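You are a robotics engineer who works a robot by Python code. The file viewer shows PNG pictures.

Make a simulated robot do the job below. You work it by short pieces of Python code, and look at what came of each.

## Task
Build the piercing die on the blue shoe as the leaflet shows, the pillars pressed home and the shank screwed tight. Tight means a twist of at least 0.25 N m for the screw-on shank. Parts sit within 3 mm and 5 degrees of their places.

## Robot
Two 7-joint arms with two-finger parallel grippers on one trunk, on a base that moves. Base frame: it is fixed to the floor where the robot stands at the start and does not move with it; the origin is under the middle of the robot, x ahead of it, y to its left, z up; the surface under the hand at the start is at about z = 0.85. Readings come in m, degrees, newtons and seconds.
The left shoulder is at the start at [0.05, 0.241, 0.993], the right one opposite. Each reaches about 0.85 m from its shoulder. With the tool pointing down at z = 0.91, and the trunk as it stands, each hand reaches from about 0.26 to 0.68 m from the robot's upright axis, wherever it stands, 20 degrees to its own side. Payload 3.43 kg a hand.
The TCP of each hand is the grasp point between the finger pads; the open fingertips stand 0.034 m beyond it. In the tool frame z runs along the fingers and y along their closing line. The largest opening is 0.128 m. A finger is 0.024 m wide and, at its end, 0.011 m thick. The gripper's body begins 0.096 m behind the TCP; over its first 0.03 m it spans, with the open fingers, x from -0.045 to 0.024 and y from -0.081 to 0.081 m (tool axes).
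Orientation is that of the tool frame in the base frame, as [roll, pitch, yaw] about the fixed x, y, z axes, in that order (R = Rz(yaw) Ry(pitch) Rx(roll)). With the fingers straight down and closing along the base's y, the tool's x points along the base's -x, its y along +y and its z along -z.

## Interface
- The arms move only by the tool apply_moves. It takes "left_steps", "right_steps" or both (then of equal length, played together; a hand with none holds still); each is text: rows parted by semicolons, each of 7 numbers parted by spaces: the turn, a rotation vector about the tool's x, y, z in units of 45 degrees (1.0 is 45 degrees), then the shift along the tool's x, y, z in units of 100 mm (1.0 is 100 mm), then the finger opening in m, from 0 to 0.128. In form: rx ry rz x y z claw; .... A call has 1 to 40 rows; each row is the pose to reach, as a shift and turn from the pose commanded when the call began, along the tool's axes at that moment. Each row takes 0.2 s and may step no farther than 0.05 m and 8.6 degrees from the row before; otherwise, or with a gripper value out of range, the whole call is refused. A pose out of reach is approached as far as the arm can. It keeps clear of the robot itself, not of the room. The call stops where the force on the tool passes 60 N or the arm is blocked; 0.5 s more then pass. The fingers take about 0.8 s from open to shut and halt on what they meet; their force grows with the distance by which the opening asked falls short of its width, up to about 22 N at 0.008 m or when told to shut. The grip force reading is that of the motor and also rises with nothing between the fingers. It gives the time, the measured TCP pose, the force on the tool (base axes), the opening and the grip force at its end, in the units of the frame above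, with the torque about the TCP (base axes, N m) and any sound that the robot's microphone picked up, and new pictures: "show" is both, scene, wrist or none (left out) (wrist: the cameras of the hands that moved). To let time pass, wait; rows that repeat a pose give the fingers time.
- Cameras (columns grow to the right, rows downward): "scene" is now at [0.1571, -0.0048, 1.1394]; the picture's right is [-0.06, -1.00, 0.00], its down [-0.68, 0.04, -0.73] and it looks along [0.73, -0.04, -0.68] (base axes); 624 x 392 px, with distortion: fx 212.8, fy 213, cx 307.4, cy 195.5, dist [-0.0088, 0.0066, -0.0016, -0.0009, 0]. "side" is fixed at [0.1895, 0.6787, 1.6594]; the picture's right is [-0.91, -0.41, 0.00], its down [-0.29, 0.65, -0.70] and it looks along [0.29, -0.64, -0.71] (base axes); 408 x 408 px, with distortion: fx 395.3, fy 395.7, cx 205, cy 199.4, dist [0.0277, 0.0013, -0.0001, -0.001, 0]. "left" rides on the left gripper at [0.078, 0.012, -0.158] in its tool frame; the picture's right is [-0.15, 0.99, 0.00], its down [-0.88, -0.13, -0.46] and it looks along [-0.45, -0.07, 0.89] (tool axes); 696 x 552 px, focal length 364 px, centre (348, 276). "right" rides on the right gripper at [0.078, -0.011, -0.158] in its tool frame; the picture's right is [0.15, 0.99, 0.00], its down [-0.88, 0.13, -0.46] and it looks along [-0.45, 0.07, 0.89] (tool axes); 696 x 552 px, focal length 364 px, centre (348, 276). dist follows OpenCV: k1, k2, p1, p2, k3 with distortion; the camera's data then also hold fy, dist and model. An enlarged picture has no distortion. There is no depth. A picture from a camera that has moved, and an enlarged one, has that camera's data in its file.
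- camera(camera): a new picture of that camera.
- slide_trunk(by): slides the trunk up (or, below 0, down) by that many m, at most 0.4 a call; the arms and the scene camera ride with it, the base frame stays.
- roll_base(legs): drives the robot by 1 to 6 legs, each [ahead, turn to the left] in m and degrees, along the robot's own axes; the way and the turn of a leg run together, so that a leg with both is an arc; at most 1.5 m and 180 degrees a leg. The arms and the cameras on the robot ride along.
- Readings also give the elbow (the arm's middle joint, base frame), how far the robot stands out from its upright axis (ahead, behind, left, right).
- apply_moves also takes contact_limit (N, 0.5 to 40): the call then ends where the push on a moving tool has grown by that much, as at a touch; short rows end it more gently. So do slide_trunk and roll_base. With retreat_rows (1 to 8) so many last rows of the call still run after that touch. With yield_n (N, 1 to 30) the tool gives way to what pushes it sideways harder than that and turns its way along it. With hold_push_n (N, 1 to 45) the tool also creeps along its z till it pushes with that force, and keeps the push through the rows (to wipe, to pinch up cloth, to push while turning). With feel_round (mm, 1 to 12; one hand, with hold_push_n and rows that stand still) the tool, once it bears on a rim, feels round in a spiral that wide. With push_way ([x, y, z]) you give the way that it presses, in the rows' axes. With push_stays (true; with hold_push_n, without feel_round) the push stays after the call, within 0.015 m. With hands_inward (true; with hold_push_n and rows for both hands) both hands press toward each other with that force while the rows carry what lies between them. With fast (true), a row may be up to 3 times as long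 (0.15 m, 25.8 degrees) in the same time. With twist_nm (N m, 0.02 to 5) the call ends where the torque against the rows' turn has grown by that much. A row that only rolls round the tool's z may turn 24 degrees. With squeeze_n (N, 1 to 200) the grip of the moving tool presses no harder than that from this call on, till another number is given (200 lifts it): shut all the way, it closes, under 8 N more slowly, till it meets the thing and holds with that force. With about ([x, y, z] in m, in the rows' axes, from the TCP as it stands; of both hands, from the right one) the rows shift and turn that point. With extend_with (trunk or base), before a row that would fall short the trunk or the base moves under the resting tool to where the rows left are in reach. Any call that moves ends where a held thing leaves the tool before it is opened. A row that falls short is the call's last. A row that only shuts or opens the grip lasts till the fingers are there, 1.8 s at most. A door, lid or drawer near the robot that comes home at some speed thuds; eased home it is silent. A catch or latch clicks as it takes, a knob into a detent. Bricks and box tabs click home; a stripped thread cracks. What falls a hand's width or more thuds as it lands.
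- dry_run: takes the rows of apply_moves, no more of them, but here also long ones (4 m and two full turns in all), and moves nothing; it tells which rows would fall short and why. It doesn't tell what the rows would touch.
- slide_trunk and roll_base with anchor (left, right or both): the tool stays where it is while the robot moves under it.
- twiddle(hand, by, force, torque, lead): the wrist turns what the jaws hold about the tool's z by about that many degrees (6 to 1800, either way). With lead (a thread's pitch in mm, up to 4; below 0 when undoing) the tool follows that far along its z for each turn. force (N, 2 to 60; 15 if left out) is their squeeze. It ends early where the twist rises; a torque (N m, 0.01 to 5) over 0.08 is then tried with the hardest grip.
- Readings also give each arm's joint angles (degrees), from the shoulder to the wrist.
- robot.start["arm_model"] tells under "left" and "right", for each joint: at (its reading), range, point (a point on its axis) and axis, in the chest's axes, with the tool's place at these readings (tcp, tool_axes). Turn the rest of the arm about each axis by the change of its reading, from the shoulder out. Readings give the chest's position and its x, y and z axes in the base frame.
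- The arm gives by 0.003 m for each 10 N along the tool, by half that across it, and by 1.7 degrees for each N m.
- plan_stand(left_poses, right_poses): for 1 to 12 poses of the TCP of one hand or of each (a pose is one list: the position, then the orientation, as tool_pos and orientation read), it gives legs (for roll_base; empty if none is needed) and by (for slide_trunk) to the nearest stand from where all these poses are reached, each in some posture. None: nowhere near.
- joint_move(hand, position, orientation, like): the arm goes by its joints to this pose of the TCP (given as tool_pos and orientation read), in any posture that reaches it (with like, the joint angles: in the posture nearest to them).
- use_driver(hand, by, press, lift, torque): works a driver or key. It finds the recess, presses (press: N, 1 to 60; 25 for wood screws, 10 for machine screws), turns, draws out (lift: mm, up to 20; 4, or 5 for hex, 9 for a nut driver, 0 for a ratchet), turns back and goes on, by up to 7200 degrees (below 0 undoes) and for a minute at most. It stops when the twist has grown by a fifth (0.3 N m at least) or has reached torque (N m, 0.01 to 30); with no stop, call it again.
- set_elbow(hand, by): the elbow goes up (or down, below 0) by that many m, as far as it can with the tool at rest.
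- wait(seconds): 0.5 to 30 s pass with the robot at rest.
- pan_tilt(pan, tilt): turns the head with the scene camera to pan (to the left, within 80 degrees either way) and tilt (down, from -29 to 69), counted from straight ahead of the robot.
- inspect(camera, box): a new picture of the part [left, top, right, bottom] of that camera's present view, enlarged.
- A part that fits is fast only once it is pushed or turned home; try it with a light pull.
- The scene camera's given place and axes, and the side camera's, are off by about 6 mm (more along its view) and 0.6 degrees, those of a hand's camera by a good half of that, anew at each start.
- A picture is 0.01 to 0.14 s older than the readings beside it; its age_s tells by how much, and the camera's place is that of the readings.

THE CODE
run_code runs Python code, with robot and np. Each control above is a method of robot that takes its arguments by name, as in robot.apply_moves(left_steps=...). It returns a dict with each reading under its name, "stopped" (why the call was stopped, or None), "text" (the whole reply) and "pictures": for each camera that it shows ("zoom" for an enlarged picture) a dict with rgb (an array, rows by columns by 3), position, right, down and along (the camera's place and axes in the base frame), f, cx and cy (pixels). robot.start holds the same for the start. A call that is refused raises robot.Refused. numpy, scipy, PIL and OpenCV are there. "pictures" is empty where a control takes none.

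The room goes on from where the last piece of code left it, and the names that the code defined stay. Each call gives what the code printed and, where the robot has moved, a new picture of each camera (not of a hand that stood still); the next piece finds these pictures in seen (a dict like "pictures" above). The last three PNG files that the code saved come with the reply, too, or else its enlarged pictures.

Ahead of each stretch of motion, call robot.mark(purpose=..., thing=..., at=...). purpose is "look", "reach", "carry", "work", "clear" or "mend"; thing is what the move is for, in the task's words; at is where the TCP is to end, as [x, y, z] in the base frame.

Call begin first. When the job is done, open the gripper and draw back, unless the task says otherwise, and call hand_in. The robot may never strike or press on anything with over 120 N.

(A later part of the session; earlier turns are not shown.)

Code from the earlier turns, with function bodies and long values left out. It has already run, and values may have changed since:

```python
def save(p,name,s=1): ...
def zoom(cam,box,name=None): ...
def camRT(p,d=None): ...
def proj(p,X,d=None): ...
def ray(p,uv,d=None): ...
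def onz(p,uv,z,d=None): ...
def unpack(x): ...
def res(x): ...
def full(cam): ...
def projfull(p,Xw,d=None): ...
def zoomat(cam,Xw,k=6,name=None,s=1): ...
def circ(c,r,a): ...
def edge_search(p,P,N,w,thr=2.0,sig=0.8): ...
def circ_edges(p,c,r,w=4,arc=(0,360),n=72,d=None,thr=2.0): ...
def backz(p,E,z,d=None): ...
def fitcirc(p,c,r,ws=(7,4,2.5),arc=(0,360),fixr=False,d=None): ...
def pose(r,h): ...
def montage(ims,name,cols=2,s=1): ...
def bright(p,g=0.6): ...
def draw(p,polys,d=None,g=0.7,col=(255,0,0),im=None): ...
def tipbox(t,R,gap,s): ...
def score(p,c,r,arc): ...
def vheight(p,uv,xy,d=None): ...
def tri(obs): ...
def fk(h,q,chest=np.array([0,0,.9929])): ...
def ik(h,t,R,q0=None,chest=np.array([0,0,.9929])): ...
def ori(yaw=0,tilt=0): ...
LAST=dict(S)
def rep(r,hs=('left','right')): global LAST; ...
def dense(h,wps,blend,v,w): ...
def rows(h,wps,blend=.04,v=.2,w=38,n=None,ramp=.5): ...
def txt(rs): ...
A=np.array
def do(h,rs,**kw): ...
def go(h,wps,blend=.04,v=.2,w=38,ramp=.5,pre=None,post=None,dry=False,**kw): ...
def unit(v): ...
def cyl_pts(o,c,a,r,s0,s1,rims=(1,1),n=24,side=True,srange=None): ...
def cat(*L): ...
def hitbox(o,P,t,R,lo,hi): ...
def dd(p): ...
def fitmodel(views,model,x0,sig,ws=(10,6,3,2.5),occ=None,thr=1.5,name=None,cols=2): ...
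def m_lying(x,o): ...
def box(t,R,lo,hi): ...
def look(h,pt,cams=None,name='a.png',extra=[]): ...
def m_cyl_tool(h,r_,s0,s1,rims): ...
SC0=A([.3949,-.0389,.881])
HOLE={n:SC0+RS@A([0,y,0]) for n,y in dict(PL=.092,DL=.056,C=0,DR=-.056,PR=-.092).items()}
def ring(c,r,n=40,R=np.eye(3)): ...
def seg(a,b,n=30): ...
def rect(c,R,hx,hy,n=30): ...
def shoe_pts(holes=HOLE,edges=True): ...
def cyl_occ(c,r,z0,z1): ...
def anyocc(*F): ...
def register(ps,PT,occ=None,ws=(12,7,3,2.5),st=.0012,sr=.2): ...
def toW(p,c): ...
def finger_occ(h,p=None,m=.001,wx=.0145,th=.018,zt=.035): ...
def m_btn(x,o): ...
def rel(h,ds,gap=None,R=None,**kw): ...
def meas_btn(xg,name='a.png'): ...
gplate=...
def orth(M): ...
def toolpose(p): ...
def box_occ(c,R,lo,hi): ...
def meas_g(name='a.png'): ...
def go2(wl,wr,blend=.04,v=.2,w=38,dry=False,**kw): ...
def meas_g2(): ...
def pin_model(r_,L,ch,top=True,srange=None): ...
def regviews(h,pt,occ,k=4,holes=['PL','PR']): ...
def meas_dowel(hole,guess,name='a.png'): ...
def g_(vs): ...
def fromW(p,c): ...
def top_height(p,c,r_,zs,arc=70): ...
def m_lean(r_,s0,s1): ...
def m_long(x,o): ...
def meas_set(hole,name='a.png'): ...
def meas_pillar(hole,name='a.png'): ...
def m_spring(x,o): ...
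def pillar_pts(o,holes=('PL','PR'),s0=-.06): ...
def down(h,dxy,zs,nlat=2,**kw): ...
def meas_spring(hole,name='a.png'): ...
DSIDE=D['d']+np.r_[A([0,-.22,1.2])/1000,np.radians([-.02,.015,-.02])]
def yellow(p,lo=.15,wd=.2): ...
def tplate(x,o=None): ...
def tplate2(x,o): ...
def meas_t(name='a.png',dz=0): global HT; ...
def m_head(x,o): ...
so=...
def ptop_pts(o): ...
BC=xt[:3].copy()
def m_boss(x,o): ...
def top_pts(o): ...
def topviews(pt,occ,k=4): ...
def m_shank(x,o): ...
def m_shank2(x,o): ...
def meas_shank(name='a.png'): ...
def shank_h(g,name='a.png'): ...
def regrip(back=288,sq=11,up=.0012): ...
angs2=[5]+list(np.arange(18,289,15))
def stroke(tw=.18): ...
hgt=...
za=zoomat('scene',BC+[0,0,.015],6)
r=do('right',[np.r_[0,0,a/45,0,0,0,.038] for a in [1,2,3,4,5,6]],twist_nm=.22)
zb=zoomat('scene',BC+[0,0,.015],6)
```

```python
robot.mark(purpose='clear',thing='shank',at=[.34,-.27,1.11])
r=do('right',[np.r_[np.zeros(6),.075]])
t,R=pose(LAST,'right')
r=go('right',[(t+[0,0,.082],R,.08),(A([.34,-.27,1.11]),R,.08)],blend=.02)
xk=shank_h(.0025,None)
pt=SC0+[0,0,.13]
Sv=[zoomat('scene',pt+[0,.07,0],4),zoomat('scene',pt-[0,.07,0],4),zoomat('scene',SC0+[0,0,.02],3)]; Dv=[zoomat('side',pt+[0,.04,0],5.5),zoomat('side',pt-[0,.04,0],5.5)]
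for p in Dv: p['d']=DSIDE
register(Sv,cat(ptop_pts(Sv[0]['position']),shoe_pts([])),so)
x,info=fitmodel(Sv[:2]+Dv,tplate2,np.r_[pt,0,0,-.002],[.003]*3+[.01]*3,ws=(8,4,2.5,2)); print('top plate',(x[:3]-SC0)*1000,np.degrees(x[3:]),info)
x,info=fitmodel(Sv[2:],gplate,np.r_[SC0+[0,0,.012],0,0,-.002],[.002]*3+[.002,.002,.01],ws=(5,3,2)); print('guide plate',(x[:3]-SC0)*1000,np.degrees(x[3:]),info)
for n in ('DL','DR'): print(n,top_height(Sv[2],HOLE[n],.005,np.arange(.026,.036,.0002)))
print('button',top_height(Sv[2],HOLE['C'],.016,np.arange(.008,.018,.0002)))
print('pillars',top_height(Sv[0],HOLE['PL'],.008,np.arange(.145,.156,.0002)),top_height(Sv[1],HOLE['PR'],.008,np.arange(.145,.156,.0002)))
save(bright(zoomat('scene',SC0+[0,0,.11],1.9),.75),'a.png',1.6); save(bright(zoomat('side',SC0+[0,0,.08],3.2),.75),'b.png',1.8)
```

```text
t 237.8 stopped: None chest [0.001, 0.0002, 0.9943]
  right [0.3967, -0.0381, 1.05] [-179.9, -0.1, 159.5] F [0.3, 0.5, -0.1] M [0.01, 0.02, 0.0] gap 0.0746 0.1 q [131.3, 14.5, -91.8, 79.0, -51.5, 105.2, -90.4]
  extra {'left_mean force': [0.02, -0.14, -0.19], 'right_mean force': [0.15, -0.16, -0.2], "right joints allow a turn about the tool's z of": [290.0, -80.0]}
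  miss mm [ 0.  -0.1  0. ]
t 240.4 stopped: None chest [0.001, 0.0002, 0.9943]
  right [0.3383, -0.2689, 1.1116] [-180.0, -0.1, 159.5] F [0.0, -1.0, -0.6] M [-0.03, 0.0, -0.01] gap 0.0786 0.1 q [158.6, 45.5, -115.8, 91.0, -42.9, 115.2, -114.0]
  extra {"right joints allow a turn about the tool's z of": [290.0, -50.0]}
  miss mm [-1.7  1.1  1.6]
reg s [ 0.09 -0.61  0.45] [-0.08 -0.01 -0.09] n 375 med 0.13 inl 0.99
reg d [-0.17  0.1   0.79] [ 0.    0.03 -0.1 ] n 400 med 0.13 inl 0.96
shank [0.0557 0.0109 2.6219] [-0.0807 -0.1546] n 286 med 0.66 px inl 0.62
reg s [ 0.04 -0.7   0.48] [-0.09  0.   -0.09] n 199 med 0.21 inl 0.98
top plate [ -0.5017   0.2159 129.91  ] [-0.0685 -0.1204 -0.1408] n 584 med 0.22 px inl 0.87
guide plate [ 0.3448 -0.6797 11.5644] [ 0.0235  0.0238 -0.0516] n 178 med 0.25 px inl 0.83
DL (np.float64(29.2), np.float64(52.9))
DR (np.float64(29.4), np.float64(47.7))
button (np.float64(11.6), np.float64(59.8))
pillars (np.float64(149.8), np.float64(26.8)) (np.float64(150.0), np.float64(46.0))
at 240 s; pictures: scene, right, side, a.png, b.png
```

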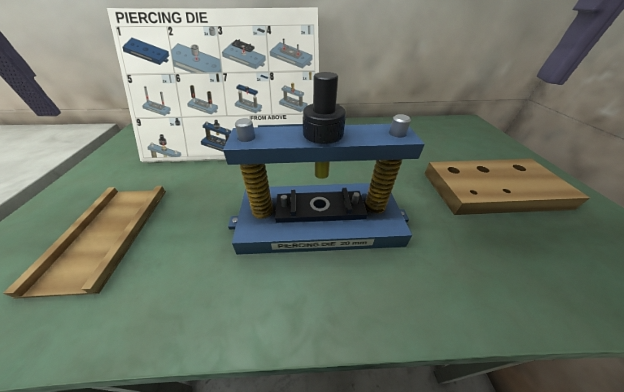

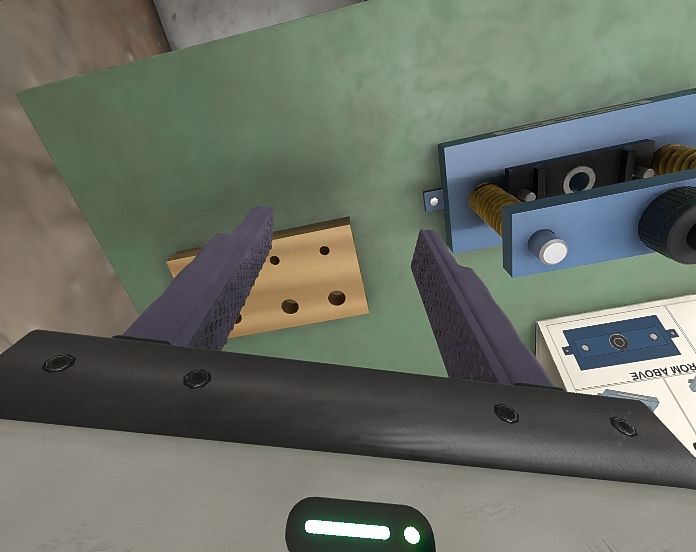

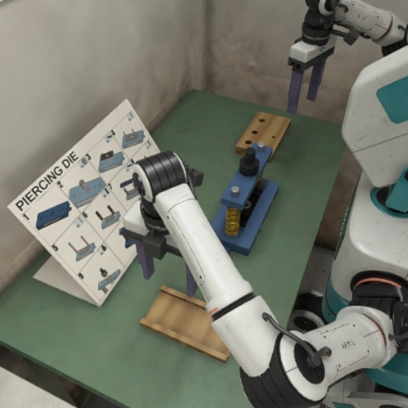

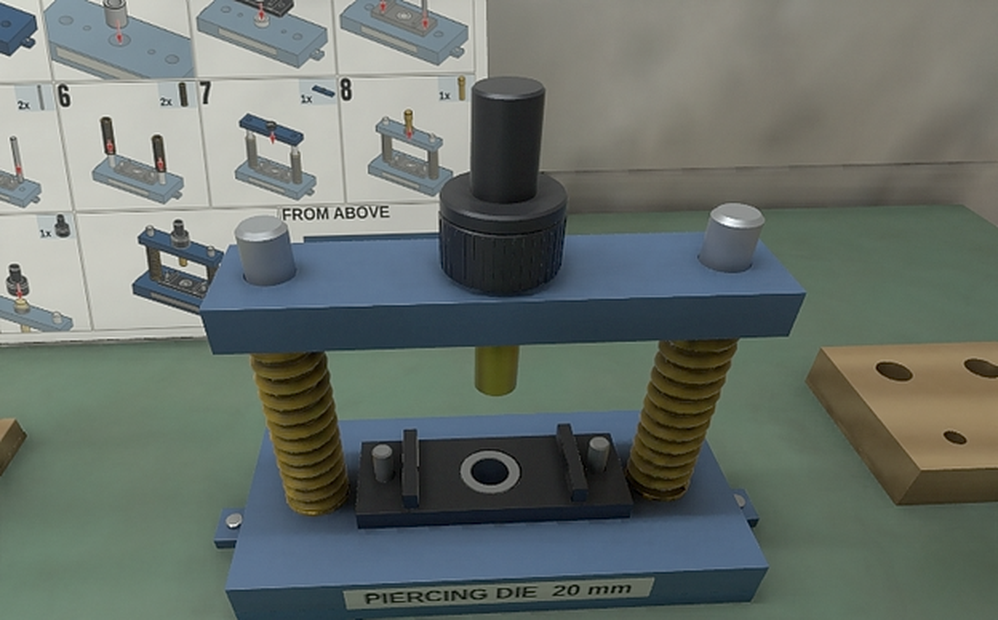

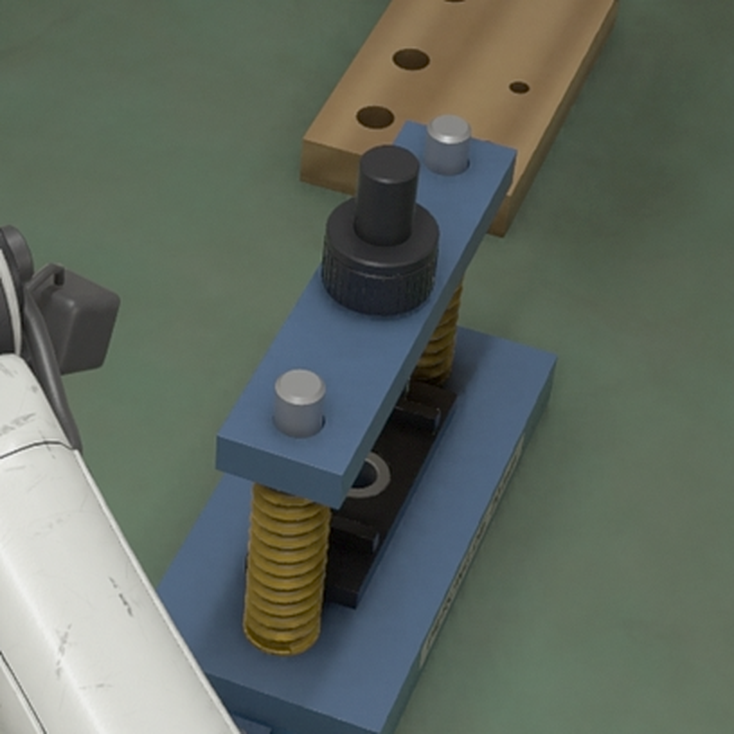

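Request:
hand_in()

```text
Handed in.
```

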